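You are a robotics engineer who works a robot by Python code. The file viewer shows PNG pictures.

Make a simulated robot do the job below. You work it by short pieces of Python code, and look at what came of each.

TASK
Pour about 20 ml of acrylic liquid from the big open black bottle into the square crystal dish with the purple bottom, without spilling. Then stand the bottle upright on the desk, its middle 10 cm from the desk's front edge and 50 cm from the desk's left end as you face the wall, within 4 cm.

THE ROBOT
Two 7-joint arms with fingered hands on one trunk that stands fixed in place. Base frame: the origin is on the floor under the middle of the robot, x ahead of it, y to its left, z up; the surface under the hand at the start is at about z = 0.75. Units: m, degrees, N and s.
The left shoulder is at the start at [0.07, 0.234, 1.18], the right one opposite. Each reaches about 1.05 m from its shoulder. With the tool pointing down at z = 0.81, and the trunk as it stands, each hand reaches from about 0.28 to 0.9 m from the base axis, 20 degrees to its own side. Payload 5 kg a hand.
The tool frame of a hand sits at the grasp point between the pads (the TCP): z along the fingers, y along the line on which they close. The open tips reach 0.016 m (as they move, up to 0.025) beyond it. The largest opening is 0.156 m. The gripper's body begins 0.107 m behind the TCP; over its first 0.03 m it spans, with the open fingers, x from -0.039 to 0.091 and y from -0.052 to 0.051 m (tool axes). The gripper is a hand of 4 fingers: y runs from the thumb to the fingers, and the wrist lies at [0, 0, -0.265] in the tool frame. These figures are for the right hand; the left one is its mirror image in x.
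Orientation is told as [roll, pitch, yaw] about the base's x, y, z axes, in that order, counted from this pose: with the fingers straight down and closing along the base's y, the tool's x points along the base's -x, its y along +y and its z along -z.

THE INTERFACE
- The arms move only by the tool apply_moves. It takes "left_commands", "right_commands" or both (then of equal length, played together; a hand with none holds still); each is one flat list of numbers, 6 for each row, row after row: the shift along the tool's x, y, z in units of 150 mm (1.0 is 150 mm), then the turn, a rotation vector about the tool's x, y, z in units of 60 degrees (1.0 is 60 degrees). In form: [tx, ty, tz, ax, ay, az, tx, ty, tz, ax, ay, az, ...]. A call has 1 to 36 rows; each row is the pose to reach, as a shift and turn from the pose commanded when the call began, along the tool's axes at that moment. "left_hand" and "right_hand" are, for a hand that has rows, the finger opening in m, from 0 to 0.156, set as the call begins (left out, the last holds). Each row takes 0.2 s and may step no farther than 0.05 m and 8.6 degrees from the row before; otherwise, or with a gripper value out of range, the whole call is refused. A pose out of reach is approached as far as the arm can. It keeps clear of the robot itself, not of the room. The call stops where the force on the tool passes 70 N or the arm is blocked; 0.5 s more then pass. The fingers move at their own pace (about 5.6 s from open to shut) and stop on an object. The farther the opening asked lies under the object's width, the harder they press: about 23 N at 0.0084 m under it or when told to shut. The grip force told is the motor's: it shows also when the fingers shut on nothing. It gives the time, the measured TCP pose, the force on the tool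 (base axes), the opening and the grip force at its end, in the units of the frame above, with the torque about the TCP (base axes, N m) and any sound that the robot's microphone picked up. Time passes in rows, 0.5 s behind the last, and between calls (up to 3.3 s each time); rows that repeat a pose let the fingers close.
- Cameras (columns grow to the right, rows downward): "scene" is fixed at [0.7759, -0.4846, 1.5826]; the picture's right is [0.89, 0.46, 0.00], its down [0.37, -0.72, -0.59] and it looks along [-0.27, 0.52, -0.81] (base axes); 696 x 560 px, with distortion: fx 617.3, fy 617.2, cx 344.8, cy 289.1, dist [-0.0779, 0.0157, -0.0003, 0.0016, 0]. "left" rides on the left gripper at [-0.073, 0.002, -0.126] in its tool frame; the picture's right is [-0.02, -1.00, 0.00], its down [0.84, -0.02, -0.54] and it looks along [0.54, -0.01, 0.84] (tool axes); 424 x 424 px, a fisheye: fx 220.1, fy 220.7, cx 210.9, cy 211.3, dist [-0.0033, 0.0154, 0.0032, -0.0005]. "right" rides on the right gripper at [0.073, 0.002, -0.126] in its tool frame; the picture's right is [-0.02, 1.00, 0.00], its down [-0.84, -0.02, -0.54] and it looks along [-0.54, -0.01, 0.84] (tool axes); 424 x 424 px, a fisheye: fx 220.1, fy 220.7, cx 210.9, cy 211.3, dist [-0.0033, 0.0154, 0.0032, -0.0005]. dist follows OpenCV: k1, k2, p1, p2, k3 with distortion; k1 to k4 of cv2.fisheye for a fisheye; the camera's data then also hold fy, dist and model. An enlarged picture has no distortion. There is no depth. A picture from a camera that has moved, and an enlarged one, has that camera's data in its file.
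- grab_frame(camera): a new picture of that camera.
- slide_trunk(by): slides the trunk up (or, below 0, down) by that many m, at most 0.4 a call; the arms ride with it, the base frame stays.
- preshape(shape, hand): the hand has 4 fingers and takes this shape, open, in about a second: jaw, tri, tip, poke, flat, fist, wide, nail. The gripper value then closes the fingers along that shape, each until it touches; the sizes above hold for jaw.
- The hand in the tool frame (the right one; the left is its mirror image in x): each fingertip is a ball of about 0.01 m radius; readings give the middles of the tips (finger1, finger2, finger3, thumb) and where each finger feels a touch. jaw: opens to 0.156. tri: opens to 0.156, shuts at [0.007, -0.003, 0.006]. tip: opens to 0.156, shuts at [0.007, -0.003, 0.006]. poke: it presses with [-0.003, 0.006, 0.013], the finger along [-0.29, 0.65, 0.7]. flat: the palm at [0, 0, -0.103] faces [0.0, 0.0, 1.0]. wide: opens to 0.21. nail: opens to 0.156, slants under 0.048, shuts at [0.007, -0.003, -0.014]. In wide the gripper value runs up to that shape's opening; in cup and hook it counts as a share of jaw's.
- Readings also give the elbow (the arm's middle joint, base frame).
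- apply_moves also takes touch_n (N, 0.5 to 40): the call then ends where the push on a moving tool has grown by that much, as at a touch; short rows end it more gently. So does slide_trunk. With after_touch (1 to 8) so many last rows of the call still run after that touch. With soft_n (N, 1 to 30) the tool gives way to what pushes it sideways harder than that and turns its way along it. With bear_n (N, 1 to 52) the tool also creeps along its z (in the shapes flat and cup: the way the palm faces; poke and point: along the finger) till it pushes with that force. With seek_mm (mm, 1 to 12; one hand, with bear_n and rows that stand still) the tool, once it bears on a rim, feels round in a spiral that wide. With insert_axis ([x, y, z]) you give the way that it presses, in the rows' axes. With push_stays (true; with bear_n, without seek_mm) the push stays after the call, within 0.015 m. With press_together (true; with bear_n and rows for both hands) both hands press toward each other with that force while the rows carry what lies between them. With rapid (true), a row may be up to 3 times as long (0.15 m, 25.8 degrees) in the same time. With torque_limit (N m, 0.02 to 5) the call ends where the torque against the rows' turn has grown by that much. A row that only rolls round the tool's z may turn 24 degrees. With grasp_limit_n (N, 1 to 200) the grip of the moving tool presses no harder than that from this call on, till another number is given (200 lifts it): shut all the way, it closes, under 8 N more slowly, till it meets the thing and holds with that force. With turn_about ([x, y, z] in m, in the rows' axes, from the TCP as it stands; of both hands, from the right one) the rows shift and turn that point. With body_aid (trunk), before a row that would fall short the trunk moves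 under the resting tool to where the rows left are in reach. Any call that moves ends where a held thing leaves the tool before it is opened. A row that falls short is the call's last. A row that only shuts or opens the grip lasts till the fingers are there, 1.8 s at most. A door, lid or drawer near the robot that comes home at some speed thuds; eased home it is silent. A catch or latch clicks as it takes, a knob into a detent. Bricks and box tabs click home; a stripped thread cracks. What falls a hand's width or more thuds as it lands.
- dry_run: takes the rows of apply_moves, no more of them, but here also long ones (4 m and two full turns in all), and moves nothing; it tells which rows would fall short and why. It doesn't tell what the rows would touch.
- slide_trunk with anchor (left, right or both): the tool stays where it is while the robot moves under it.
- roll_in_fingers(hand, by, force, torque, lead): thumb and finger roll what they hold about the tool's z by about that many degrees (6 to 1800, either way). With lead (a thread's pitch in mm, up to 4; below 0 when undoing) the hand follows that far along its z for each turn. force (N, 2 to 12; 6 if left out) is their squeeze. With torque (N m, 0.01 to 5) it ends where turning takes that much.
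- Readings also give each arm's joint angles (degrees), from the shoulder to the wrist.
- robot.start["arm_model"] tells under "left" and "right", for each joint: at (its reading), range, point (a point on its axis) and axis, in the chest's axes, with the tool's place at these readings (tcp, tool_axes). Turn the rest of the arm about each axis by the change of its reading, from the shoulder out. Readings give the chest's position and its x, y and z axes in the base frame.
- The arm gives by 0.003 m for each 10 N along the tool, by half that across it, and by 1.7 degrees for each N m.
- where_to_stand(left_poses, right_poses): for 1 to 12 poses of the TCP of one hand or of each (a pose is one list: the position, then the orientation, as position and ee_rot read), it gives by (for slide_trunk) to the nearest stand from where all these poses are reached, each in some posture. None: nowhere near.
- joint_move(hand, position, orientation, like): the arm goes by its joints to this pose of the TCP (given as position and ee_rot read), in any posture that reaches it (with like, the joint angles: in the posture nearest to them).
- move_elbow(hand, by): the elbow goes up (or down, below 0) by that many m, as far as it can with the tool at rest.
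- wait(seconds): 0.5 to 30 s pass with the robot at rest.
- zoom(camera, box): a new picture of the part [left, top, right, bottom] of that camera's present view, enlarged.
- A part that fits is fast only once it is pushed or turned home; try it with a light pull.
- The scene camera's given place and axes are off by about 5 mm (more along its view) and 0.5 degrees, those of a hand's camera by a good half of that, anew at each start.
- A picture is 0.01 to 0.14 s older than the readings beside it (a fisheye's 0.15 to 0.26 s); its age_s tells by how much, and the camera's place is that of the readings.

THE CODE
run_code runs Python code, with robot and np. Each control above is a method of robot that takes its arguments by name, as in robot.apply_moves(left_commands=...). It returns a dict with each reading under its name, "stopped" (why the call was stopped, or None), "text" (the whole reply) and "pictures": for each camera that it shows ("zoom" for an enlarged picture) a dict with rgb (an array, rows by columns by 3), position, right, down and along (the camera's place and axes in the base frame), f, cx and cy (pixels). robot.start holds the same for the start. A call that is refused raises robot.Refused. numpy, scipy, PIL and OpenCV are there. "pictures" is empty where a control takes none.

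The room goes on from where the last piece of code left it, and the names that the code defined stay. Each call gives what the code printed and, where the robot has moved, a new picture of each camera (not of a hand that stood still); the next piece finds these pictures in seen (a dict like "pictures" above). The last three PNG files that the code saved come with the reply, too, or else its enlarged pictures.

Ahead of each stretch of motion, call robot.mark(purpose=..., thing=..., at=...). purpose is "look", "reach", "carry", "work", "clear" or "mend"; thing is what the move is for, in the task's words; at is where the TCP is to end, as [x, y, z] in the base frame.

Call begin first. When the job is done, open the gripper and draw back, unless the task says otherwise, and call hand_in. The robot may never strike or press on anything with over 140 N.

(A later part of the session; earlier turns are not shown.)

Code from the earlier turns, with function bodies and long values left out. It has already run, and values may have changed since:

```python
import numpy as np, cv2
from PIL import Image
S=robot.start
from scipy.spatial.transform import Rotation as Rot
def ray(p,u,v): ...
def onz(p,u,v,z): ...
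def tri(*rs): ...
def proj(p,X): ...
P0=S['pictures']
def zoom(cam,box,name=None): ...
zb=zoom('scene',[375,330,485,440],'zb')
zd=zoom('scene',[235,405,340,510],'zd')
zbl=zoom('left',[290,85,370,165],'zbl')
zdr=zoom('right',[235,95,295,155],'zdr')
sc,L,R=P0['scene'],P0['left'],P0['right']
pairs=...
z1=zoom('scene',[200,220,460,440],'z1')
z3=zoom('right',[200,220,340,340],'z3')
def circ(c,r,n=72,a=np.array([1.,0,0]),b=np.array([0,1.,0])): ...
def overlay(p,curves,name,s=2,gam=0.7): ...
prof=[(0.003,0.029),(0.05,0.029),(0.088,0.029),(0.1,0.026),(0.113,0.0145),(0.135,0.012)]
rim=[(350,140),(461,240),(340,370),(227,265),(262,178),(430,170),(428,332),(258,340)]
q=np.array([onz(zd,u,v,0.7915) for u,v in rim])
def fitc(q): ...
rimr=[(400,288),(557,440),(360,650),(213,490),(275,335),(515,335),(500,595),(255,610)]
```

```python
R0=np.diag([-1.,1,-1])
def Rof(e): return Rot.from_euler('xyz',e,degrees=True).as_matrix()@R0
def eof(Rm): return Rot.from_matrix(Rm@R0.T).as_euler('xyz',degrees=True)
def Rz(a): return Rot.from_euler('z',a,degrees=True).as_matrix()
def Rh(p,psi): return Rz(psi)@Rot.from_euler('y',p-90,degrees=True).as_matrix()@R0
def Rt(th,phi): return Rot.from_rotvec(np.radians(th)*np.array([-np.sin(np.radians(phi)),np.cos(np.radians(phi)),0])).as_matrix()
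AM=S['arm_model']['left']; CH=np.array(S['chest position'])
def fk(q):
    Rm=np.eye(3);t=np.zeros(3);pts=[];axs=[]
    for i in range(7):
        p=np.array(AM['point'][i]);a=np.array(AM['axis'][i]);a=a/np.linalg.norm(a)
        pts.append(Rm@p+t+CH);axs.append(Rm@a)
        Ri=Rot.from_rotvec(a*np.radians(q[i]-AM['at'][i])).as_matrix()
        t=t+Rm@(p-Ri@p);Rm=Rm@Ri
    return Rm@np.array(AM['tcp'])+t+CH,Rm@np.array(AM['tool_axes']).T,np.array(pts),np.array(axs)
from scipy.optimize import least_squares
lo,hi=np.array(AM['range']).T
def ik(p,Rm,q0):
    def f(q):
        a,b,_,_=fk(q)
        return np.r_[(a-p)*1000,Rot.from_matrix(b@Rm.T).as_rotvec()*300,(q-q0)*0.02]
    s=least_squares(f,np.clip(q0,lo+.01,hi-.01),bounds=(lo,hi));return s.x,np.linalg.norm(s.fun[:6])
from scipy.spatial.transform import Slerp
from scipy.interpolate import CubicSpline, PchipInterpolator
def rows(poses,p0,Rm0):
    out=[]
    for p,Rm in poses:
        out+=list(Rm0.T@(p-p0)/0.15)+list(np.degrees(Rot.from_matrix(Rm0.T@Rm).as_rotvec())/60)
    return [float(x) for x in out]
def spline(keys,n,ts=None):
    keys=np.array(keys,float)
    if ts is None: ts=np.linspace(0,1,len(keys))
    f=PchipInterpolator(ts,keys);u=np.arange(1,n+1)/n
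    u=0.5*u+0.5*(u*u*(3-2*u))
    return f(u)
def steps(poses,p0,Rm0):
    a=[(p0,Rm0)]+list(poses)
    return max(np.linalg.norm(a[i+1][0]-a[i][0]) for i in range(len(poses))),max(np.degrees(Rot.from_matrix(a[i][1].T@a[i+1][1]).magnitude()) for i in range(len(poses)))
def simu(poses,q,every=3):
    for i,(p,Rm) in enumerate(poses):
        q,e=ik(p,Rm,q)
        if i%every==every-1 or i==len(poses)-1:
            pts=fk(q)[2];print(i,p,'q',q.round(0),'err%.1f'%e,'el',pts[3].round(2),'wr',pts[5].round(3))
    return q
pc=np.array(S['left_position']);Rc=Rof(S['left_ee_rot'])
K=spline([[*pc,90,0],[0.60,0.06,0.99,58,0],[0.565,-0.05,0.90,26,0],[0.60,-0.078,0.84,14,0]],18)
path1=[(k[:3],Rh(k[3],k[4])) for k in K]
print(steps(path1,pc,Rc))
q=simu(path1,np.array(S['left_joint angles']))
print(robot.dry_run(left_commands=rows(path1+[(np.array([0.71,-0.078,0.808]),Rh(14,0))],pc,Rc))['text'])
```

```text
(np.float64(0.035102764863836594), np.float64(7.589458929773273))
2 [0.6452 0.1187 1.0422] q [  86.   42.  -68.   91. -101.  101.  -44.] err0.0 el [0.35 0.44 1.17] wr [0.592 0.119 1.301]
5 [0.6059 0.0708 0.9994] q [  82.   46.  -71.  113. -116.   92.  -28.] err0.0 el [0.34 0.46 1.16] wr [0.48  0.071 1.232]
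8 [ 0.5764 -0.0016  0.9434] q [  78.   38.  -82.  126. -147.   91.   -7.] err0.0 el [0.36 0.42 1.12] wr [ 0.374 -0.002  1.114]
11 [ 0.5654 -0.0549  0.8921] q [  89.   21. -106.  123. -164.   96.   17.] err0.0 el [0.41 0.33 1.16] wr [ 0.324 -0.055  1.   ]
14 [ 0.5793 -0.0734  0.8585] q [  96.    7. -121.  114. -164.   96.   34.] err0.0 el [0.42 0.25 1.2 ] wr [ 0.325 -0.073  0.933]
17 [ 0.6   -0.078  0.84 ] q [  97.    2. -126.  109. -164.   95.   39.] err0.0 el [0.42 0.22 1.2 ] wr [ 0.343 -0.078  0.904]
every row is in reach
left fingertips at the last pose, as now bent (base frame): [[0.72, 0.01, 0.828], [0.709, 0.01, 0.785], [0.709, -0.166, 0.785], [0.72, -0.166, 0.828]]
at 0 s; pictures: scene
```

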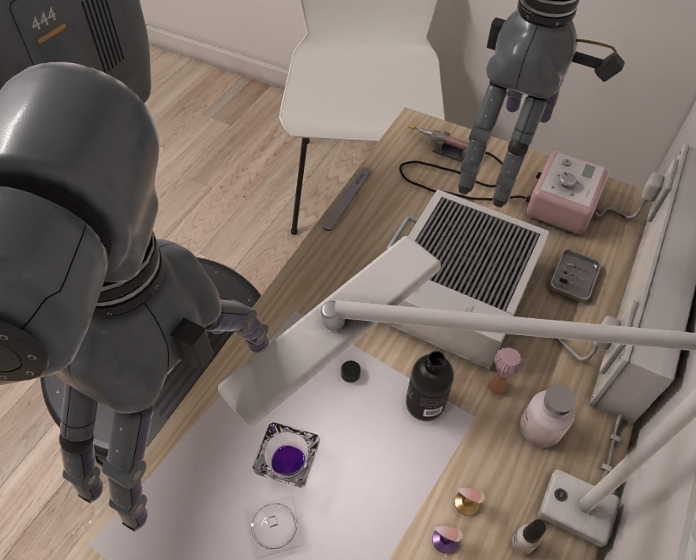

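```python
def ik3(p,Rm,q0,q3):
    def full(x): return np.r_[x[:2],q3,x[2:]]
    def f(x):
        a,b,_,_=fk(full(x))
        return np.r_[(a-p)*1000,Rot.from_matrix(b@Rm.T).as_rotvec()*300]
    s=least_squares(f,np.r_[q0[:2],q0[3:]],max_nfev=40);return full(s.x),np.linalg.norm(s.fun)
D=np.array([0.565,-0.246,0.7915])
def pourpose(th,phi,psi,pit,lipz,back=0.012,hg=0.057,dep=0.008):
    d=np.array([np.cos(np.radians(phi)),np.sin(np.radians(phi)),0])
    lip=np.r_[D[:2],lipz]-back*d
    T=Rt(th,phi);Rm=T@Rh(pit,psi)
    v=-0.0115*d+np.array([0,0,hg-0.135])+dep*Rz(psi)[:,0]
    return lip+T@v,Rm
tests={'pre':(np.array([.6,-.078,.84]),Rh(14,0)),'grasp':(np.array([.71,-.078,.808]),Rh(14,0)),'p0':pourpose(0,-65,-20,14,0.92),'p80':pourpose(80,-65,-20,14,0.82),'place':(np.array([.485,.045,.808]),Rh(14,-30))}
for dz in (0,-0.15):
  print('trunk',dz)
  for n,(p,Rm) in tests.items():
    pp=p-np.array([0,0,dz]);qq,_=ik(pp,Rm,np.array([70,20,-80,110,-150,80,0.]))
    for q3 in (-110,-85,-60,-35):
        qq,e=ik3(pp,Rm,qq,q3);print('  ',n,qq.round(0),'%.0f'%e,(fk(qq)[2][3]+[0,0,dz]).round(2))
```

```text
trunk 0
   pre [  78.   16. -110.  112. -184.   96.   19.] 0 [0.41 0.3  1.1 ]
   pre [  48.   25.  -85.  116. -206.   89.   -5.] 0 [0.32 0.35 0.96]
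   pre [  17.   19.  -60.  118. -223.   74.  -24.] 0 [0.19 0.32 0.86]
   pre [ -17.   -7.  -35.  120. -238.   42.  -50.] 0 [-0.01  0.17  0.84]
   grasp [  78.   14. -110.   94. -183.   81.   20.] 0 [0.41 0.29 1.1 ]
   grasp [  54.   20.  -85.   97. -201.   76.    0.] 0 [0.35 0.32 0.98]
   grasp [  29.   16.  -60.  100. -216.   66.  -18.] 0 [0.25 0.3  0.89]
   grasp [   5.   -1.  -35.  101. -229.   47.  -40.] 0 [0.13 0.21 0.83]
   p0 [  78.    5. -110.  107. -186.   82.   15.] 0 [0.41 0.23 1.1 ]
   p0 [  46.   15.  -85.  110. -206.   73.  -12.] 0 [0.32 0.29 0.94]
   p0 [  14.    9.  -60.  112. -219.   56.  -37.] 0 [0.17 0.26 0.84]
   p0 [ -23.  -18.  -35.  111. -216.   24.  -82.] 0 [-0.03  0.1   0.87]
   p80 [  91.  -14. -110.   77. -119.   98.  -51.] 0 [0.4  0.12 1.18]
   p80 [  64.   -7.  -85.   82. -157.  115.  -69.] 0 [0.38 0.16 1.03]
   p80 [  31.  -12.  -60.   91. -206.  117.  -99.] 0 [0.26 0.13 0.9 ]
   p80 [ -23.  -55.  -35.   92. -274.   73. -124.] 19 [ 0.02 -0.07  1.  ]
   place [  47.   67. -110.  126.  -66.  -48. -150.] 0 [0.18 0.54 1.06]
   place [  23.   68.  -85.  126.  -68.  -41. -154.] 0 [0.14 0.55 1.03]
   place [  -1.   64.  -60.  125.  -71.  -34. -160.] 0 [0.08 0.54 1.  ]
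   place [ -25.   50.  -35.  125.  -73.  -20. -172.] 0 [-0.01  0.49  0.95]
trunk -0.15
   pre [ 106.   14. -110.  120. -157.   96.   24.] 0 [0.41 0.29 1.11]
   pre [  71.   24.  -85.  124. -183.   99.   -5.] 0 [0.39 0.35 0.93]
   pre [  36.   20.  -60.  128. -206.   90.  -32.] 0 [0.28 0.32 0.76]
   pre [ -26.  -28.  -35.  131. -227.   40.  -84.] 7 [-0.04  0.05  0.75]
   grasp [  98.   16. -110.  105. -164.   82.   18.] 0 [0.41 0.3  1.07]
   grasp [  72.   23.  -85.  108. -182.   84.   -4.] 0 [0.39 0.34 0.93]
   grasp [  44.   19.  -60.  111. -199.   79.  -26.] 0 [0.32 0.32 0.8 ]
   grasp [  13.   -2.  -35.  113. -217.   61.  -54.] 0 [0.18 0.2  0.7 ]
   p0 [ 110.    1. -110.  114. -157.   81.   24.] 0 [0.4  0.21 1.14]
   p0 [  70.   13.  -85.  118. -182.   85.  -11.] 0 [0.4  0.28 0.91]
   p0 [  29.    7.  -60.  121. -203.   74.  -44.] 0 [0.26 0.25 0.73]
   p0 [ -30.  -33.  -35.  120. -194.   31. -119.] 30 [-0.05  0.02  0.77]
   p80 [ 116.  -13. -110.   82.  -96.   95.  -55.] 0 [0.37 0.12 1.17]
   p80 [  86.   -7.  -85.   85. -134.  118.  -66.] 0 [0.41 0.16 1.01]
   p80 [  52.  -13.  -60.   94. -189.  131.  -98.] 0 [0.34 0.13 0.84]
   p80 [   3.  -54.  -35.   92. -263.   99. -135.] 49 [ 0.11 -0.06  0.84]
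   place [-118.  110. -110.  233. -233.  -39. -152.] 0 [0.15 0.57 1.  ]
   place [-144.  110.  -85.  233. -233.  -35. -159.] 0 [0.12 0.57 0.96]
   place [-170.  115.  -60.  233. -232.  -30. -171.] 0 [0.08 0.56 0.9 ]
   place [-200.  142.  -35.  231. -215.  -22. -217.] 0 [-0.05  0.46  0.79]
at 0 s; pictures: none, as the robot has not moved
```

```python
def interp(a,b,n):
    sl=Slerp([0,1],Rot.from_matrix([a[1],b[1]]))
    return [(a[0]+(b[0]-a[0])*t,sl(t).as_matrix()) for t in np.arange(1,n+1)/n]
for pit,psip,phi,pspl in ((18,-15,-60,20),(18,-5,-55,10)):
    seq=[(np.array([.6,.06,.99]),Rh(58,0)),(np.array([.565,-.05,.90]),Rh(28,0)),(np.array([.6,-.078,.845]),Rh(pit,3)),(np.array([.71,-.078,.808]),Rh(pit,3)),(np.array([.69,-.09,.86]),Rh(pit,3)),
     pourpose(0,phi,psip,pit,0.93,back=0.08),pourpose(40,phi,psip,pit,0.88),pourpose(60,phi,psip,pit,0.85),pourpose(80,phi,psip,pit,0.82),pourpose(95,phi,psip,pit,0.81),pourpose(40,phi,psip,pit,0.88),(np.array([.49,-.06,.84]),Rh(pit,pspl/2)),(np.array([.485,.045,.808]),Rh(pit,pspl)),(np.array([.42,.025,.86]),Rh(pit+10,pspl)),(np.array([.42,.025,.96]),Rh(pit+30,pspl))]
    q=np.array(S['left_joint angles']);prev=(pc,Rc)
    for s_ in seq:
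        for p,Rm in interp(prev,s_,5): q,e=ik(p,Rm,q)
        pts=fk(q)[2];print(p.round(3),'q',q.round(0),'err%.1f'%e,'el',pts[3].round(2),'wr',pts[5].round(3));prev=s_
    print(robot.dry_run(left_commands=rows(seq,pc,Rc))['text'])
```

```text
[0.6  0.06 0.99] q [  82.   45.  -72.  116. -120.   91.  -24.] err0.0 el [0.34 0.46 1.15] wr [0.46  0.06  1.214]
[ 0.565 -0.05   0.9  ] q [  81.   27.  -97.  124. -164.   95.    8.] err0.0 el [0.39 0.36 1.13] wr [ 0.331 -0.05   1.024]
[ 0.6   -0.078  0.845] q [  92.    7. -118.  109. -164.   95.   31.] err0.0 el [0.42 0.25 1.18] wr [ 0.349 -0.091  0.927]
[ 0.71  -0.078  0.808] q [  91.    4. -122.   91. -164.   80.   31.] err0.0 el [0.42 0.23 1.17] wr [ 0.459 -0.091  0.89 ]
[ 0.69 -0.09  0.86] q [  96.    5. -119.   97. -160.   83.   28.] err0.0 el [0.42 0.24 1.2 ] wr [ 0.439 -0.103  0.942]
[ 0.527 -0.169  0.852] q [  99.   -3. -121.  114. -164.   89.   34.] err0.0 el [0.42 0.19 1.22] wr [ 0.284 -0.104  0.934]
[ 0.537 -0.185  0.824] q [  99.   -8. -114.   95. -129.   83.  -10.] err0.0 el [0.41 0.15 1.22] wr [ 0.341 -0.202  1.001]
[ 0.529 -0.172  0.816] q [  98.  -13. -113.   84. -116.   89.  -30.] err0.0 el [0.4  0.13 1.21] wr [ 0.366 -0.245  1.011]
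[ 0.525 -0.165  0.812] q [  94.  -20. -115.   68. -108.   98.  -49.] err0.0 el [0.39 0.08 1.19] wr [ 0.396 -0.297  1.002]
[ 0.525 -0.166  0.823] q [  80.  -23. -103.   56. -126.  115.  -68.] err2.0 el [0.37 0.07 1.12] wr [ 0.419 -0.337  0.994]
[ 0.537 -0.185  0.824] q [  81.    0. -100.   97. -147.   94.  -23.] err0.0 el [0.41 0.2  1.12] wr [ 0.341 -0.202  1.001]
[ 0.49 -0.06  0.84] q [  86.    2. -117.  116. -162.  115.   37.] err0.0 el [0.42 0.22 1.14] wr [ 0.242 -0.104  0.922]
[0.485 0.045 0.808] q [  93.    3. -128.  118. -150.  115.   54.] err0.0 el [0.42 0.22 1.18] wr [ 0.249 -0.041  0.89 ]
[0.42  0.025 0.86 ] q [  99.    3. -118.  127. -135.  115.   55.] err0.0 el [0.42 0.23 1.22] wr [ 0.201 -0.055  0.984]
[0.42  0.025 0.96 ] q [ 106.   25.  -99.  133. -114.  104.   35.] err0.0 el [0.39 0.35 1.27] wr [ 0.254 -0.036  1.157]
every row is in reach
left fingertips at the last pose, as now bent (base frame): [[0.408, 0.115, 0.97], [0.377, 0.104, 0.941], [0.437, -0.062, 0.941], [0.468, -0.051, 0.97]]
[0.6  0.06 0.99] q [  82.   45.  -72.  116. -120.   91.  -24.] err0.0 el [0.34 0.46 1.15] wr [0.46  0.06  1.214]
[ 0.565 -0.05   0.9  ] q [  81.   27.  -97.  124. -164.   95.    8.] err0.0 el [0.39 0.36 1.13] wr [ 0.331 -0.05   1.024]
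[ 0.6   -0.078  0.845] q [  92.    7. -118.  109. -164.   95.   31.] err0.0 el [0.42 0.25 1.18] wr [ 0.349 -0.091  0.927]
[ 0.71  -0.078  0.808] q [  91.    4. -122.   91. -164.   80.   31.] err0.0 el [0.42 0.23 1.17] wr [ 0.459 -0.091  0.89 ]
[ 0.69 -0.09  0.86] q [  96.    5. -119.   97. -160.   83.   28.] err0.0 el [0.42 0.24 1.2 ] wr [ 0.439 -0.103  0.942]
[ 0.52  -0.172  0.852] q [  93.   -6. -117.  108. -161.   99.   32.] err0.0 el [0.42 0.17 1.18] wr [ 0.27  -0.15   0.934]
[ 0.532 -0.188  0.824] q [  92.  -11. -110.   89. -133.   94.   -9.] err0.0 el [0.41 0.13 1.18] wr [ 0.333 -0.24   0.991]
[ 0.523 -0.175  0.817] q [  90.  -16. -109.   78. -123.  100.  -27.] err0.0 el [0.4  0.11 1.17] wr [ 0.359 -0.277  0.998]
[ 0.518 -0.169  0.813] q [  87.  -23. -111.   63. -117.  107.  -47.] err0.0 el [0.38 0.07 1.15] wr [ 0.391 -0.322  0.986]
[ 0.519 -0.169  0.823] q [  83.  -23. -106.   58. -122.  115.  -62.] err23.9 el [0.38 0.07 1.13] wr [ 0.413 -0.331  0.988]
[ 0.532 -0.188  0.824] q [  83.   -7. -103.   90. -144.  100.  -15.] err0.0 el [0.41 0.16 1.13] wr [ 0.333 -0.24   0.991]
[ 0.49 -0.06  0.84] q [  88.    4. -119.  119. -164.  112.   36.] err0.0 el [0.42 0.23 1.15] wr [ 0.239 -0.082  0.922]
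[0.485 0.045 0.808] q [  91.   10. -129.  125. -164.  112.   47.] err0.0 el [0.42 0.27 1.17] wr [0.237 0.001 0.89 ]
[0.42  0.025 0.86 ] q [  93.   13. -117.  135. -151.  115.   43.] err0.0 el [0.42 0.28 1.19] wr [ 0.19  -0.016  0.984]
[0.42  0.025 0.96 ] q [ 100.   32.  -94.  138. -121.  103.   24.] err0.0 el [0.38 0.39 1.24] wr [ 0.246 -0.006  1.157]
left hand would fall short: row 10, 11 (row 10: joint 2, 6 at its end (1 is at the shoulder); short by 0.007 m and 10.0 degrees; another posture of the arm reaches the last pose; with body_aid the robot looks for a place from which the rows are in reach)
left fingertips at the last pose, as now bent (base frame): [[0.424, 0.115, 0.97], [0.391, 0.11, 0.941], [0.422, -0.064, 0.941], [0.454, -0.058, 0.97]]
at 0 s; pictures: scene
```

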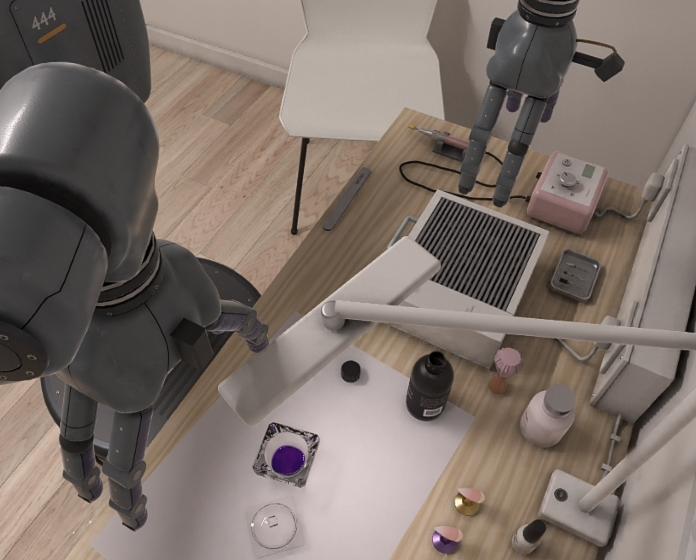

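```python
cur={'p':pc.copy(),'R':Rc.copy()}
def show(r):
    print({k:r[k] for k in ('stopped','clock','left_position','left_ee_rot','left_force','left_ft_torque','left_opening','left_grasp_force','left_joint angles','left_elbow','chest position') if k in r})
def go(poses,**kw):
    st=steps(poses,cur['p'],cur['R']);assert st[0]<0.05 and st[1]<8.6,st
    r=robot.apply_moves(left_commands=rows(poses,cur['p'],cur['R']),**kw)
    if r['stopped']:
        cur['p']=np.array(r['left_position']);cur['R']=Rof(r['left_ee_rot'])
    else: cur['p'],cur['R']=poses[-1][0].copy(),poses[-1][1].copy()
    show(r)
    print('err mm',((np.array(r['left_position'])-poses[-1][0])*1000).round(1),'deg',np.degrees(Rot.from_matrix(Rof(r['left_ee_rot'])@poses[-1][1].T).as_rotvec()).round(2))
    return r
K=spline([[*pc,90,0],[0.615,0.06,0.99,58,1],[0.585,-0.055,0.895,26,3],[0.625,-0.082,0.83,15,3]],20)
path1=[(k[:3],Rh(k[3],k[4])) for k in K]
print(robot.dry_run(left_commands=rows(path1,pc,Rc))['text'])
robot.mark(purpose='reach',thing='big open black bottle',at=[0.703,-0.078,0.808])
r=go(path1,left_hand=0.095)
print(r['text'])
```

```text
every row is in reach
left fingertips at the last pose, as now bent (base frame): [[0.631, 0.007, 0.85], [0.619, 0.006, 0.807], [0.629, -0.17, 0.807], [0.64, -0.169, 0.85]]
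{'stopped': None, 'clock': 4.5, 'left_position': [0.6234, -0.0826, 0.8306], 'left_ee_rot': [0.4, -75.3, 2.6], 'left_force': [-0.8, 0.5, -0.4], 'left_ft_torque': [-0.01, 0.05, -0.01], 'left_opening': 0.0945, 'left_grasp_force': 0.0, 'left_joint angles': [94.3, 1.2, -124.1, 103.0, -163.2, 93.4, 36.5], 'left_elbow': [0.4225, 0.2092, 1.1875], 'chest position': [-0.0002, -0.0009, 1.1807]}
err mm [-1.6 -0.6  0.6] deg [ 0.12 -0.29 -0.01]
clock: 4.5
left_position: [0.6234, -0.0826, 0.8306]
left_ee_rot: [0.4, -75.3, 2.6]
left_force: [-0.8, 0.5, -0.4]
left_ft_torque: [-0.01, 0.05, -0.01]
left_opening: 0.0945
left_grasp_force: 0.0
left_shape: jaw
left_fingertips: [[-0.0222, 0.0566, 0.006], [0.0231, 0.0572, 0.0056], [0.0221, -0.0567, 0.0062], [-0.0217, -0.0569, 0.007]]
left_joint angles: [94.3, 1.2, -124.1, 103.0, -163.2, 93.4, 36.5]
left_elbow: [0.4225, 0.2092, 1.1875]
right_position: [0.5556, -0.3548, 1.1179]
right_ee_rot: [0.0, 0.0, -0.1]
right_force: [-0.4, -1.3, -0.1]
right_ft_torque: [0.02, 0.0, -0.01]
right_opening: 0.1558
right_grasp_force: 0.1
right_shape: jaw
right_fingertips: [[0.0218, 0.0864, 0.0057], [-0.0221, 0.0872, 0.0054], [-0.0218, -0.0866, 0.0059], [0.0219, -0.0875, 0.0049]]
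right_joint angles: [93.0, 68.6, -67.5, 93.3, -87.2, 115.1, 115.5]
right_elbow: [0.2256, -0.5487, 1.2008]
left joints allow a turn about the tool's z of: [100.0, -130.0]
trunk travel left (down, up): [-0.566, 0.374]
chest position: [-0.0002, -0.0009, 1.1807]
chest axes: [[1.0, 0.0, -0.0002], [0.0, 1.0, 0.0004], [0.0002, -0.0004, 1.0]]
at 4 s; pictures: scene, left
```

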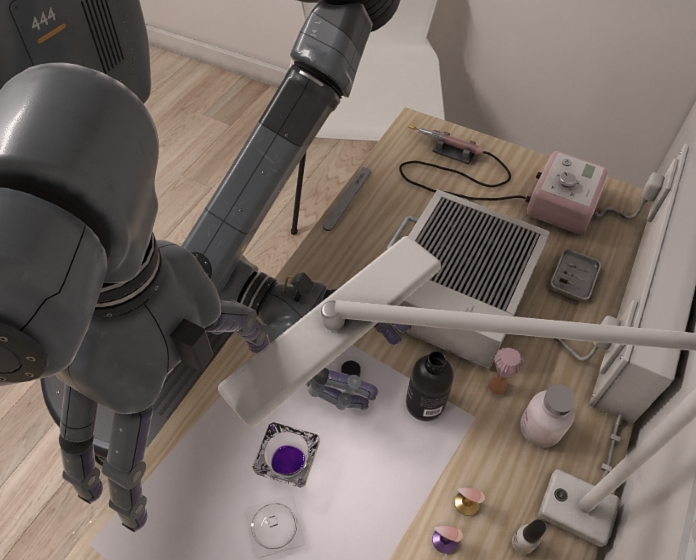

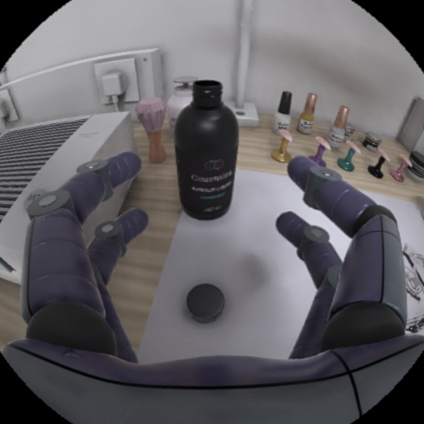

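```python
L1=seen['left'];sc1=seen['scene'];r1=r
zb1=zoom('left',[130,70,290,230])
print(tri(ray(zb,380.5,145),ray(zbl,262,276),ray(L1,207.5,83.5)))
print(tri(ray(zbl,262,276),ray(L1,207.5,83.5)))
prof=[(0.003,0.0295),(0.05,0.0295),(0.09,0.0295),(0.118,0.0135),(0.135,0.0118)]
overlay(zb1,[circ([0.700,-0.078,0.751+h],r_) for h,r_ in prof],'o1',3)
Rm=Rof(r1['left_ee_rot']);tips=np.array(r1['left_fingertips'])@Rm.T+r1['left_position']
cs=[]
for t in tips:
    d=t-L1['position'];d/=np.linalg.norm(d);a=np.cross(d,[0,0,1]);a/=np.linalg.norm(a);cs.append(circ(t,0.01,a=a,b=np.cross(d,a)))
overlay(L1,cs+[circ(D,0.03)],'o2',3)
w0=robot.wait(seconds=6);print(w0['text'])
```

```text
(array([ 0.6999, -0.0761,  0.8869]), [0.002758256140750332, 0.00240718493733862, 0.002456460665470382])
(array([ 0.702 , -0.0748,  0.8877]), [0.0015128554072973098, 0.0015128554072973486])
clock: 10.5
left_position: [0.6236, -0.0828, 0.8303]
left_ee_rot: [0.5, -75.1, 2.4]
left_force: [-0.6, -0.3, 0.0]
left_mean force: [0.08, -0.02, 0.08]
left_ft_torque: [0.01, -0.01, 0.01]
left_opening: 0.0945
left_grasp_force: 0.1
left_shape: jaw
left_fingertips: [[-0.0222, 0.0566, 0.006], [0.0231, 0.0572, 0.0056], [0.0221, -0.0567, 0.0062], [-0.0217, -0.0569, 0.007]]
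left_joint angles: [94.3, 1.2, -124.0, 103.0, -163.2, 93.3, 36.3]
left_elbow: [0.4225, 0.2092, 1.1875]
right_position: [0.5554, -0.3547, 1.1175]
right_ee_rot: [0.0, 0.0, -0.1]
right_force: [-0.3, 0.4, 0.7]
right_mean force: [0.04, 0.03, 0.13]
right_ft_torque: [0.0, -0.01, 0.01]
right_opening: 0.1558
right_grasp_force: 0.1
right_shape: jaw
right_fingertips: [[0.0218, 0.0864, 0.0057], [-0.0221, 0.0872, 0.0054], [-0.0218, -0.0866, 0.0059], [0.0219, -0.0875, 0.0049]]
right_joint angles: [92.9, 68.7, -67.6, 93.3, -87.2, 115.1, 115.5]
right_elbow: [0.2256, -0.5487, 1.2008]
trunk travel left (down, up): [-0.566, 0.374]
chest position: [-0.0003, -0.0008, 1.1805]
chest axes: [[1.0, 0.0, -0.0002], [0.0, 1.0, 0.0002], [0.0002, -0.0002, 1.0]]
at 10 s; pictures: scene, o1.png, o2.png
```

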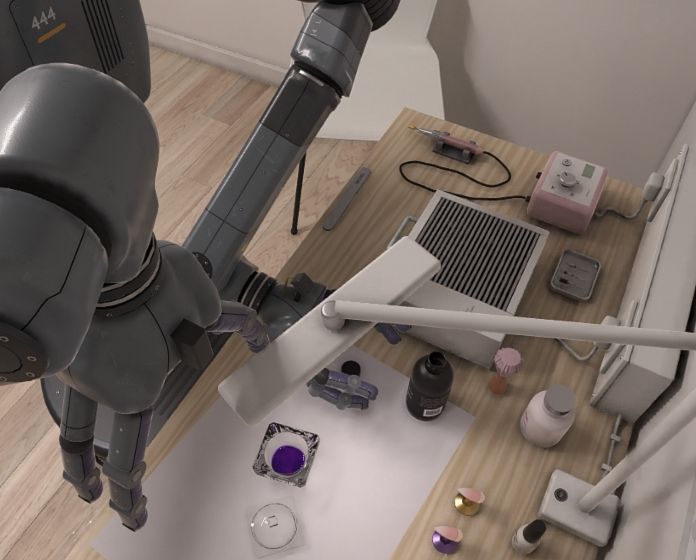

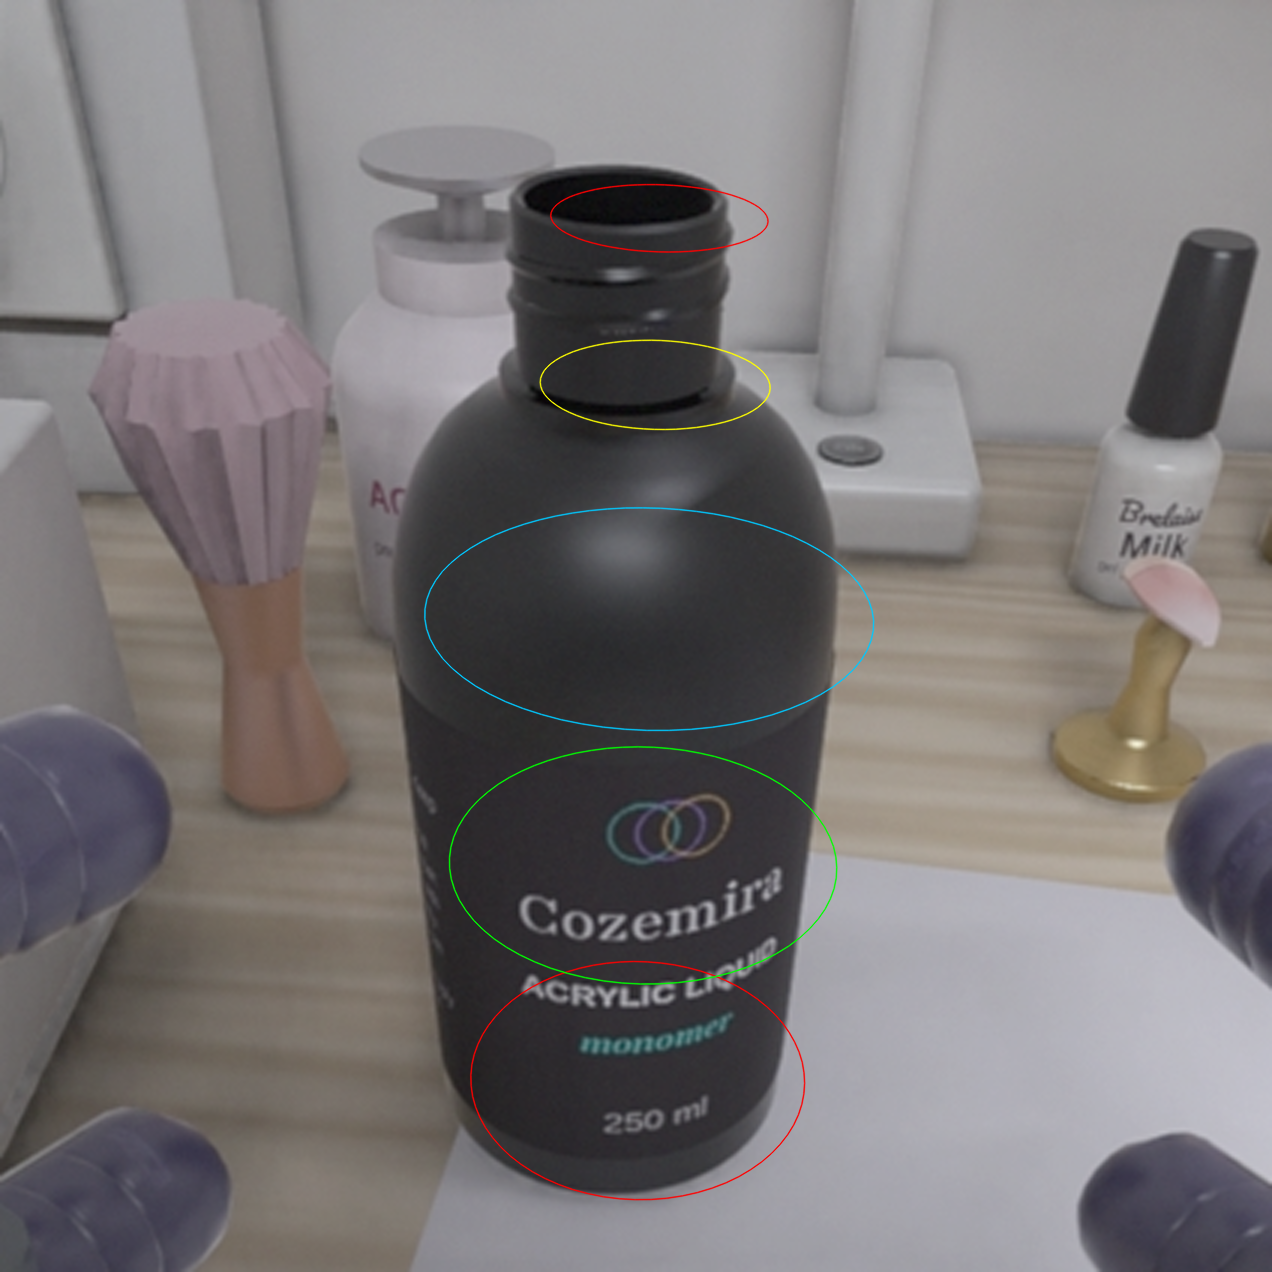

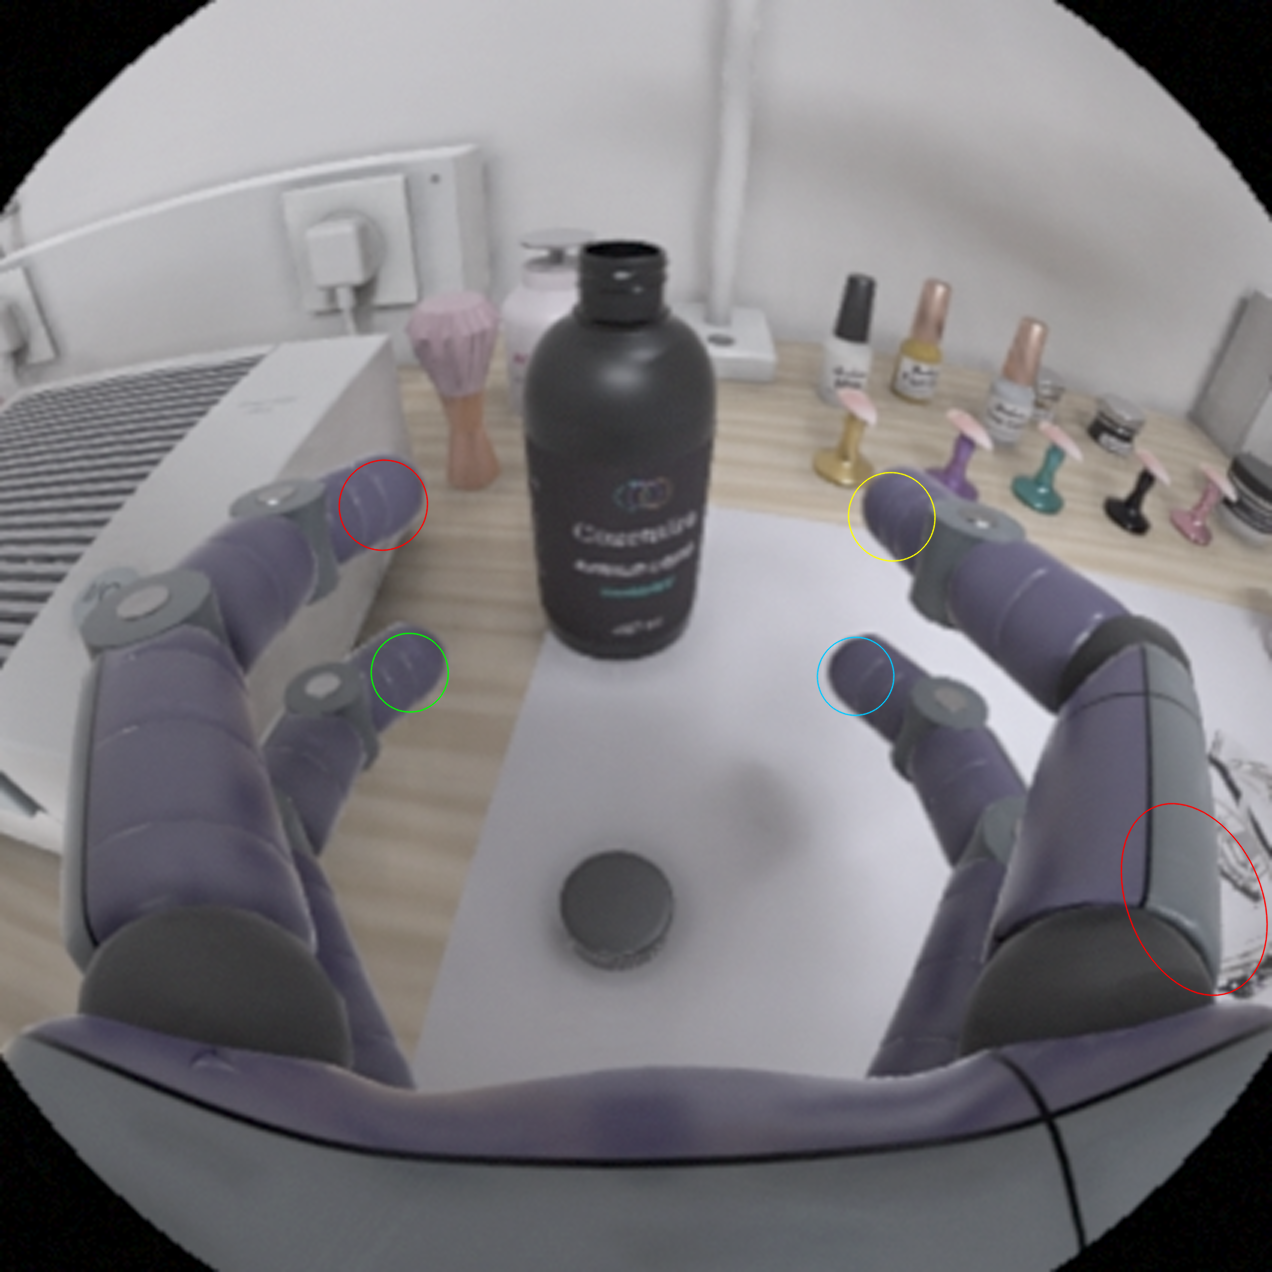

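```python
PG=np.array([0.7035,-0.0732,0.807]);RG=Rh(15,3)
K=spline([cur['p'],[0.665,-0.0755,0.816],PG],8)
robot.mark(purpose='reach',thing='big open black bottle',at=list(PG))
r=go([(k,RG) for k in K],left_hand=0.078)
L2=r['pictures']['left'];r2=r
r=go([(PG,RG)]*3,left_hand=0.0,grasp_limit_n=18)
print(r['text']);r3=r;L3=r['pictures']['left']
prof=[(0.003,0.0293),(0.05,0.0293),(0.09,0.0293),(0.120,0.0135),(0.137,0.0118)]
overlay(L2,[circ([0.702,-0.0738,0.751+h],r_) for h,r_ in prof],'o1',2)
overlay(L3,[circ([0.702,-0.0738,0.751+h],r_) for h,r_ in prof],'o2',2)
```

```text
{'stopped': None, 'clock': 12.5, 'left_position': [0.703, -0.0725, 0.807], 'left_ee_rot': [0.7, -75.1, 2.3], 'left_force': [-0.7, 0.5, -0.1], 'left_ft_torque': [-0.02, -0.01, -0.02], 'left_opening': 0.0773, 'left_grasp_force': 0.1, 'left_joint angles': [94.5, -0.3, -128.3, 91.5, -162.6, 82.1, 37.5], 'left_elbow': [0.4229, 0.2085, 1.1891], 'chest position': [0.0009, 0.0005, 1.1799]}
err mm [-0.5  0.7 -0. ] deg [ 0.19 -0.09 -0.02]
Traceback (most recent call last):
  File "code12", line 6, in <module>
    L2=r['pictures']['left'];r2=r
       ~~~~~~~~~~~~~^^^^^^^^
KeyError: 'left'
at 13 s; pictures: scene, left
```

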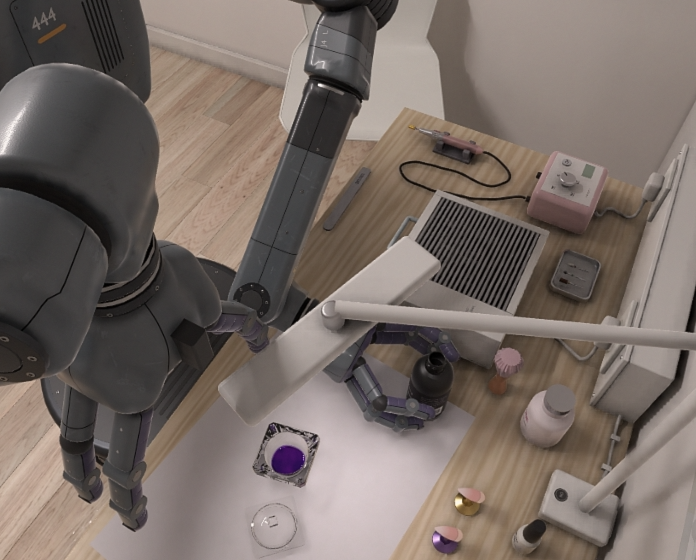

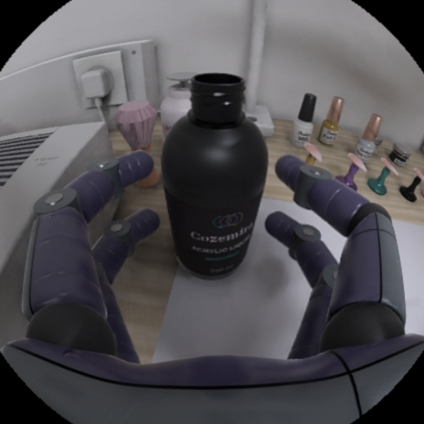

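```python
L2=seen['left'];r2=r
zb2=zoom('left',[110,60,330,280])
r=go([(PG+[0,-0.001,0],RG)]*3,left_hand=0.0,grasp_limit_n=18)
print(r['text']);r3=r
zb3=zoom('left',[110,60,330,280])
prof=[(0.003,0.0293),(0.05,0.0293),(0.09,0.0293),(0.120,0.0135),(0.137,0.0118)]
overlay(zb2,[circ([0.702,-0.0738,0.751+h],r_) for h,r_ in prof],'o1',3)
overlay(zb3,[circ([0.702,-0.0738,0.751+h],r_) for h,r_ in prof],'o2',3)
```

```text
{'stopped': None, 'clock': 13.6, 'left_position': [0.7016, -0.0737, 0.8075], 'left_ee_rot': [0.6, -75.2, 2.4], 'left_force': [0.5, -0.1, -0.4], 'left_ft_torque': [0.0, -0.02, 0.01], 'left_opening': 0.0522, 'left_grasp_force': 0.0, 'left_joint angles': [94.6, -0.4, -128.2, 91.4, -162.5, 82.1, 37.4], 'left_elbow': [0.4249, 0.2068, 1.189], 'chest position': [0.0008, 0.0005, 1.1799]}
err mm [-1.9  0.5  0.5] deg [ 0.16 -0.19 -0.02]
clock: 13.6
left_position: [0.7016, -0.0737, 0.8075]
left_ee_rot: [0.6, -75.2, 2.4]
left_force: [0.5, -0.1, -0.4]
left_mean force: [0.15, 0.16, -0.12]
left_ft_torque: [0.0, -0.02, 0.01]
left_opening: 0.0522
left_grasp_force: 0.0
left_shape: jaw
left_fingertips: [[-0.0227, 0.0348, 0.0061], [0.0215, 0.0365, 0.0067], [0.0223, -0.0356, 0.0064], [-0.0224, -0.0346, 0.0057]]
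left_touch: [-, [0.0225, 0.0288, 0.0064], [0.0214, -0.0278, 0.0066], -]
left_joint angles: [94.6, -0.4, -128.2, 91.4, -162.5, 82.1, 37.4]
left_elbow: [0.4249, 0.2068, 1.189]
right_position: [0.5554, -0.3546, 1.1175]
right_ee_rot: [0.0, 0.0, -0.1]
right_force: [0.6, 0.0, 0.4]
right_mean force: [0.03, -0.22, -0.03]
right_ft_torque: [-0.05, 0.0, -0.03]
right_opening: 0.1558
right_grasp_force: 0.1
right_shape: jaw
right_fingertips: [[0.0218, 0.0864, 0.0057], [-0.0221, 0.0872, 0.0054], [-0.0218, -0.0866, 0.0059], [0.0219, -0.0875, 0.0049]]
right_joint angles: [93.0, 68.6, -67.5, 93.2, -87.2, 115.2, 115.5]
right_elbow: [0.2265, -0.5483, 1.2]
left joints allow a turn about the tool's z of: [220.0, -130.0]
trunk travel left (down, up): [-0.566, 0.374]
chest position: [0.0008, 0.0005, 1.1799]
chest axes: [[1.0, 0.0, -0.0002], [0.0, 1.0, 0.0002], [0.0002, -0.0002, 1.0]]
at 14 s; pictures: scene, left, o1.png, o2.png
```

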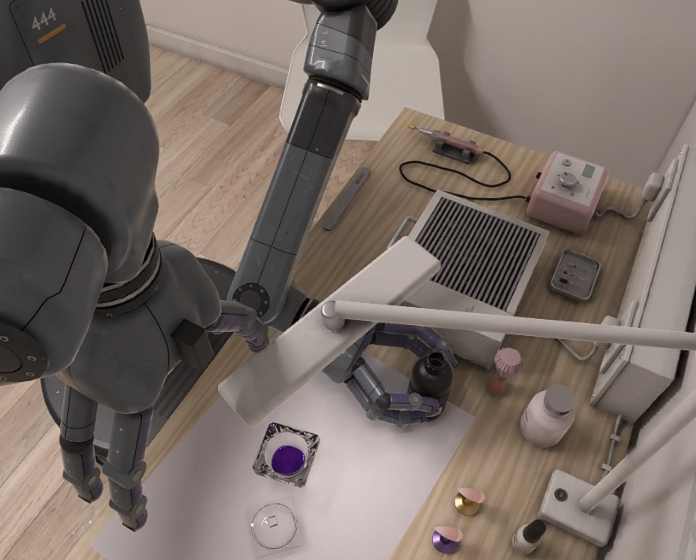

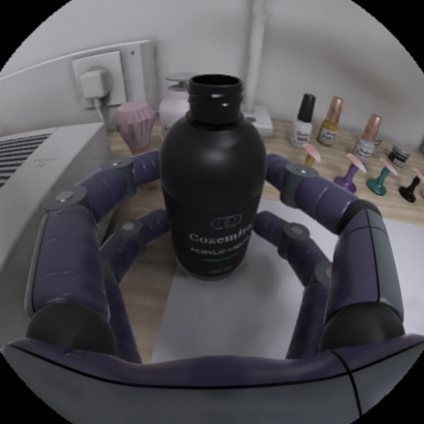

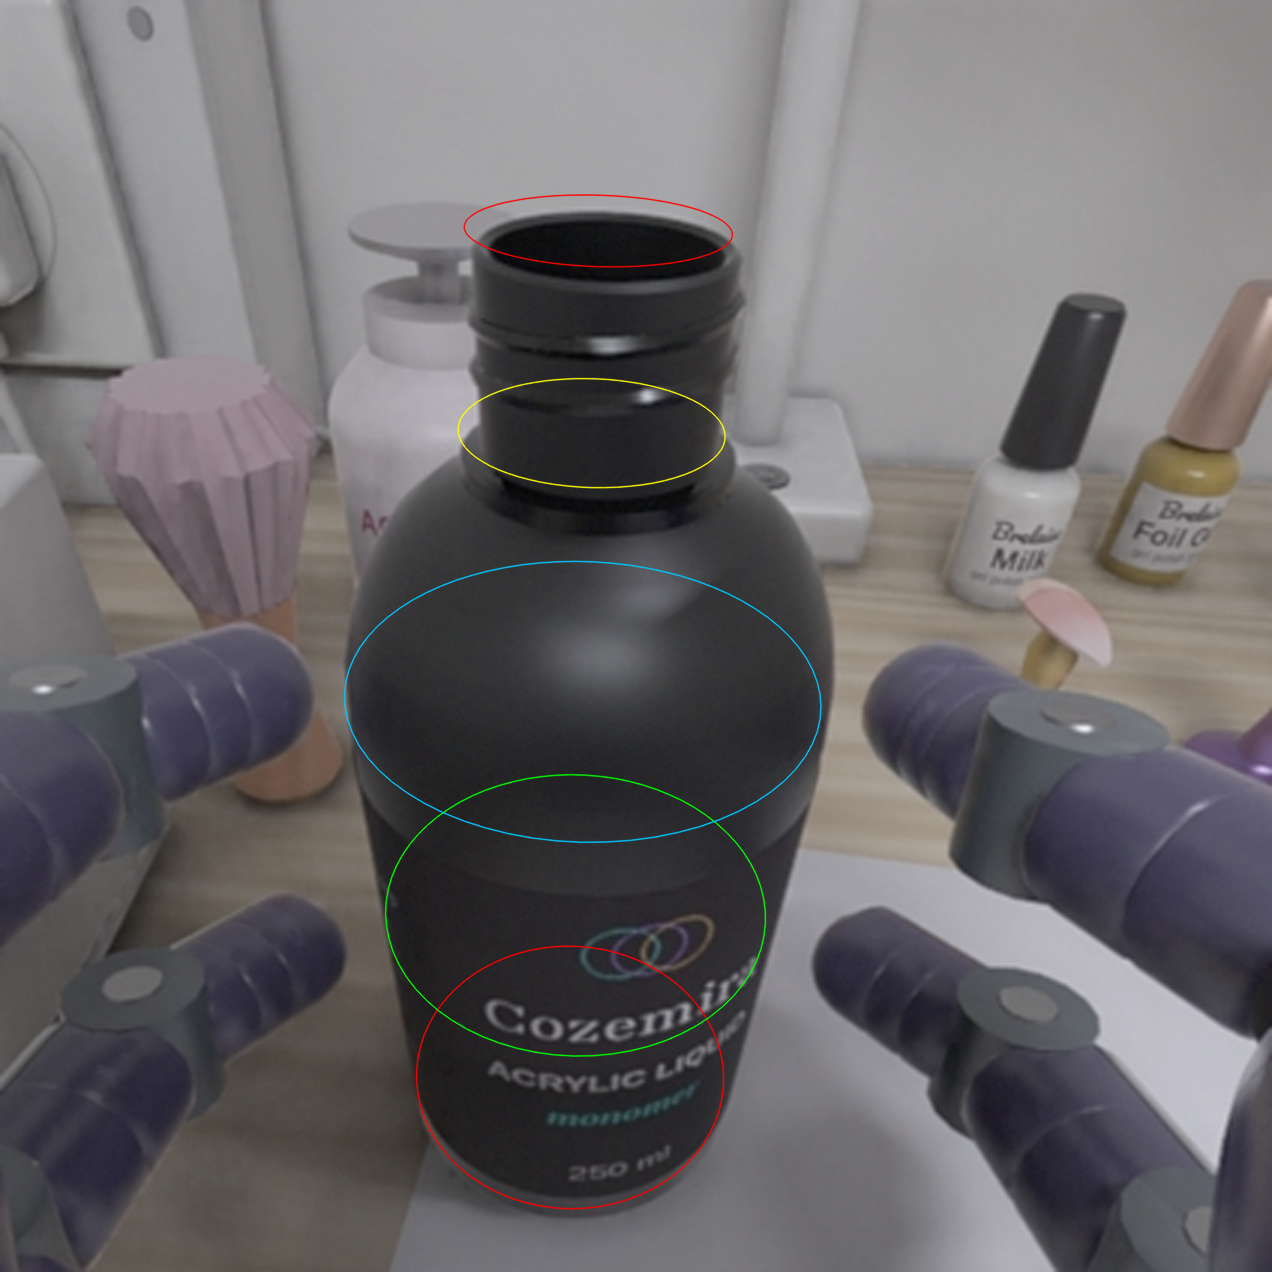

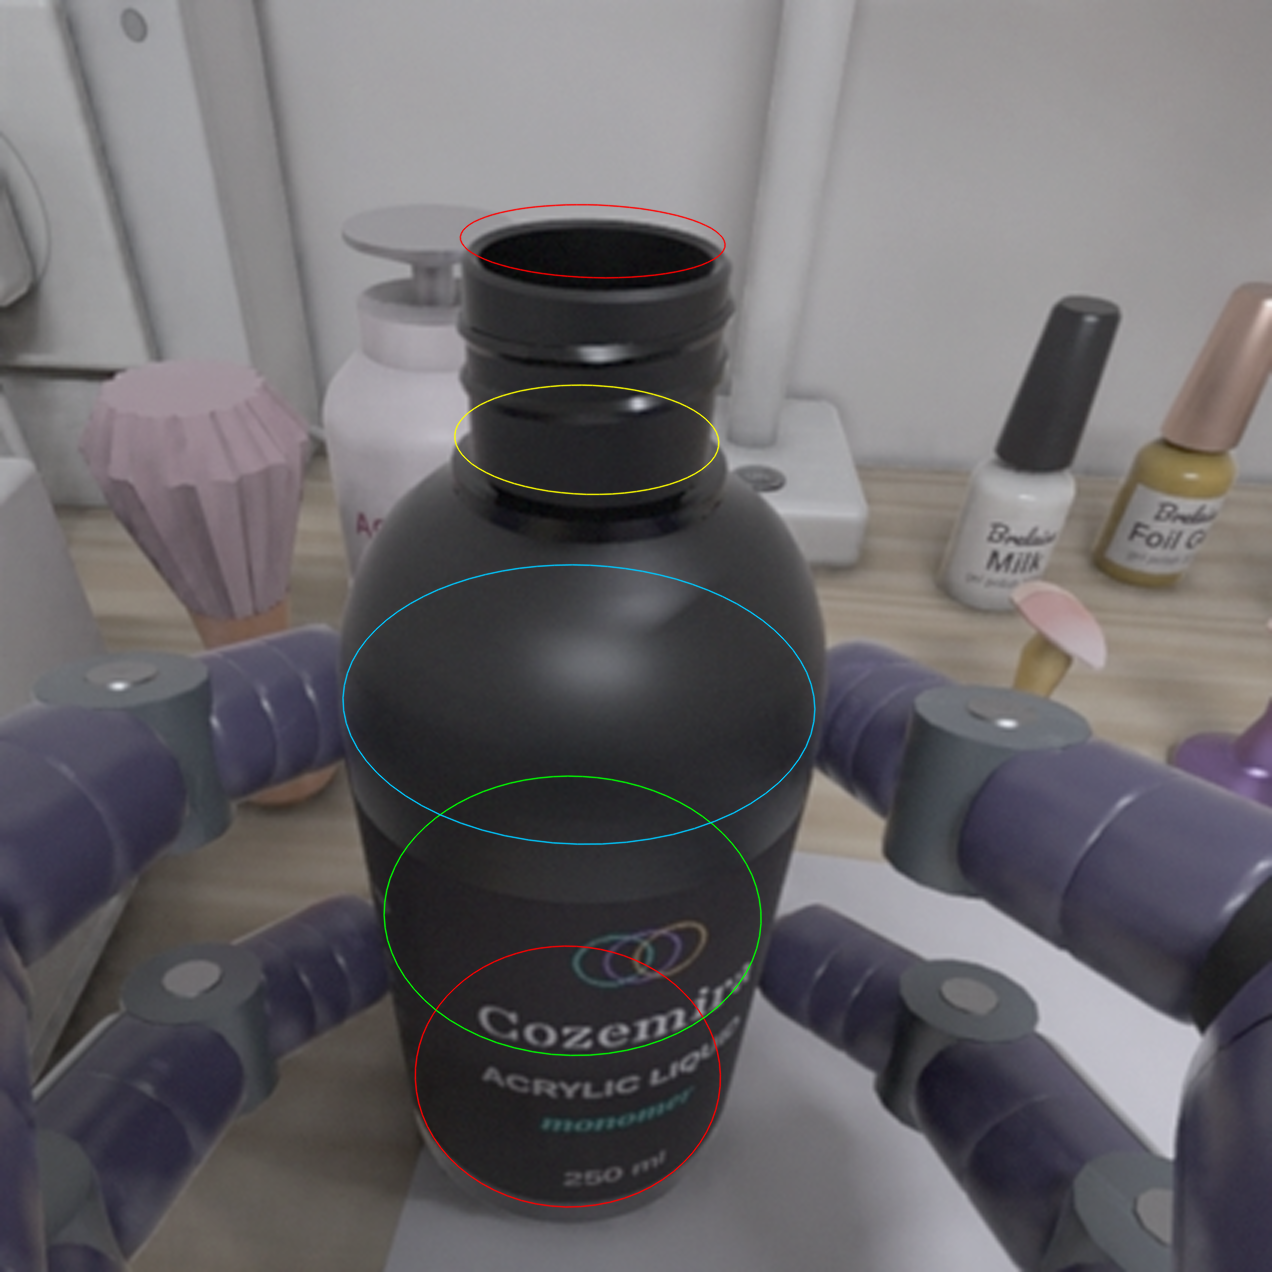

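```python
r=robot.wait(seconds=1);show(r);print(r['left_fingertips'],r.get('left_touch'));r4=r
zb4=zoom('left',[110,60,330,280])
overlay(zb4,[circ([0.702,-0.0738,0.751+h],r_) for h,r_ in prof],'o2',3)
zs=zoom('scene',[340,310,480,450],'zs')
```

```text
{'stopped': None, 'clock': 14.7, 'left_position': [0.7016, -0.0738, 0.8077], 'left_ee_rot': [0.6, -75.0, 2.3], 'left_force': [-0.6, 0.0, 1.0], 'left_ft_torque': [0.02, 0.04, 0.02], 'left_opening': 0.0466, 'left_grasp_force': 18.0, 'left_joint angles': [94.6, -0.4, -128.2, 91.4, -162.5, 82.0, 37.3], 'left_elbow': [0.4249, 0.2068, 1.189], 'chest position': [0.0008, 0.0005, 1.1799]}
[[-0.0213, 0.0321, 0.0061], [0.0212, 0.0348, 0.0048], [0.0217, -0.0334, 0.0057], [-0.0222, -0.0306, 0.0059]] [[-0.0214, 0.0263, 0.0023], [0.0223, 0.0287, 0.0059], [0.0219, -0.0276, 0.0064], [-0.0213, -0.026, -0.0015]]
at 15 s; pictures: scene, left, o2.png, zs.png
```

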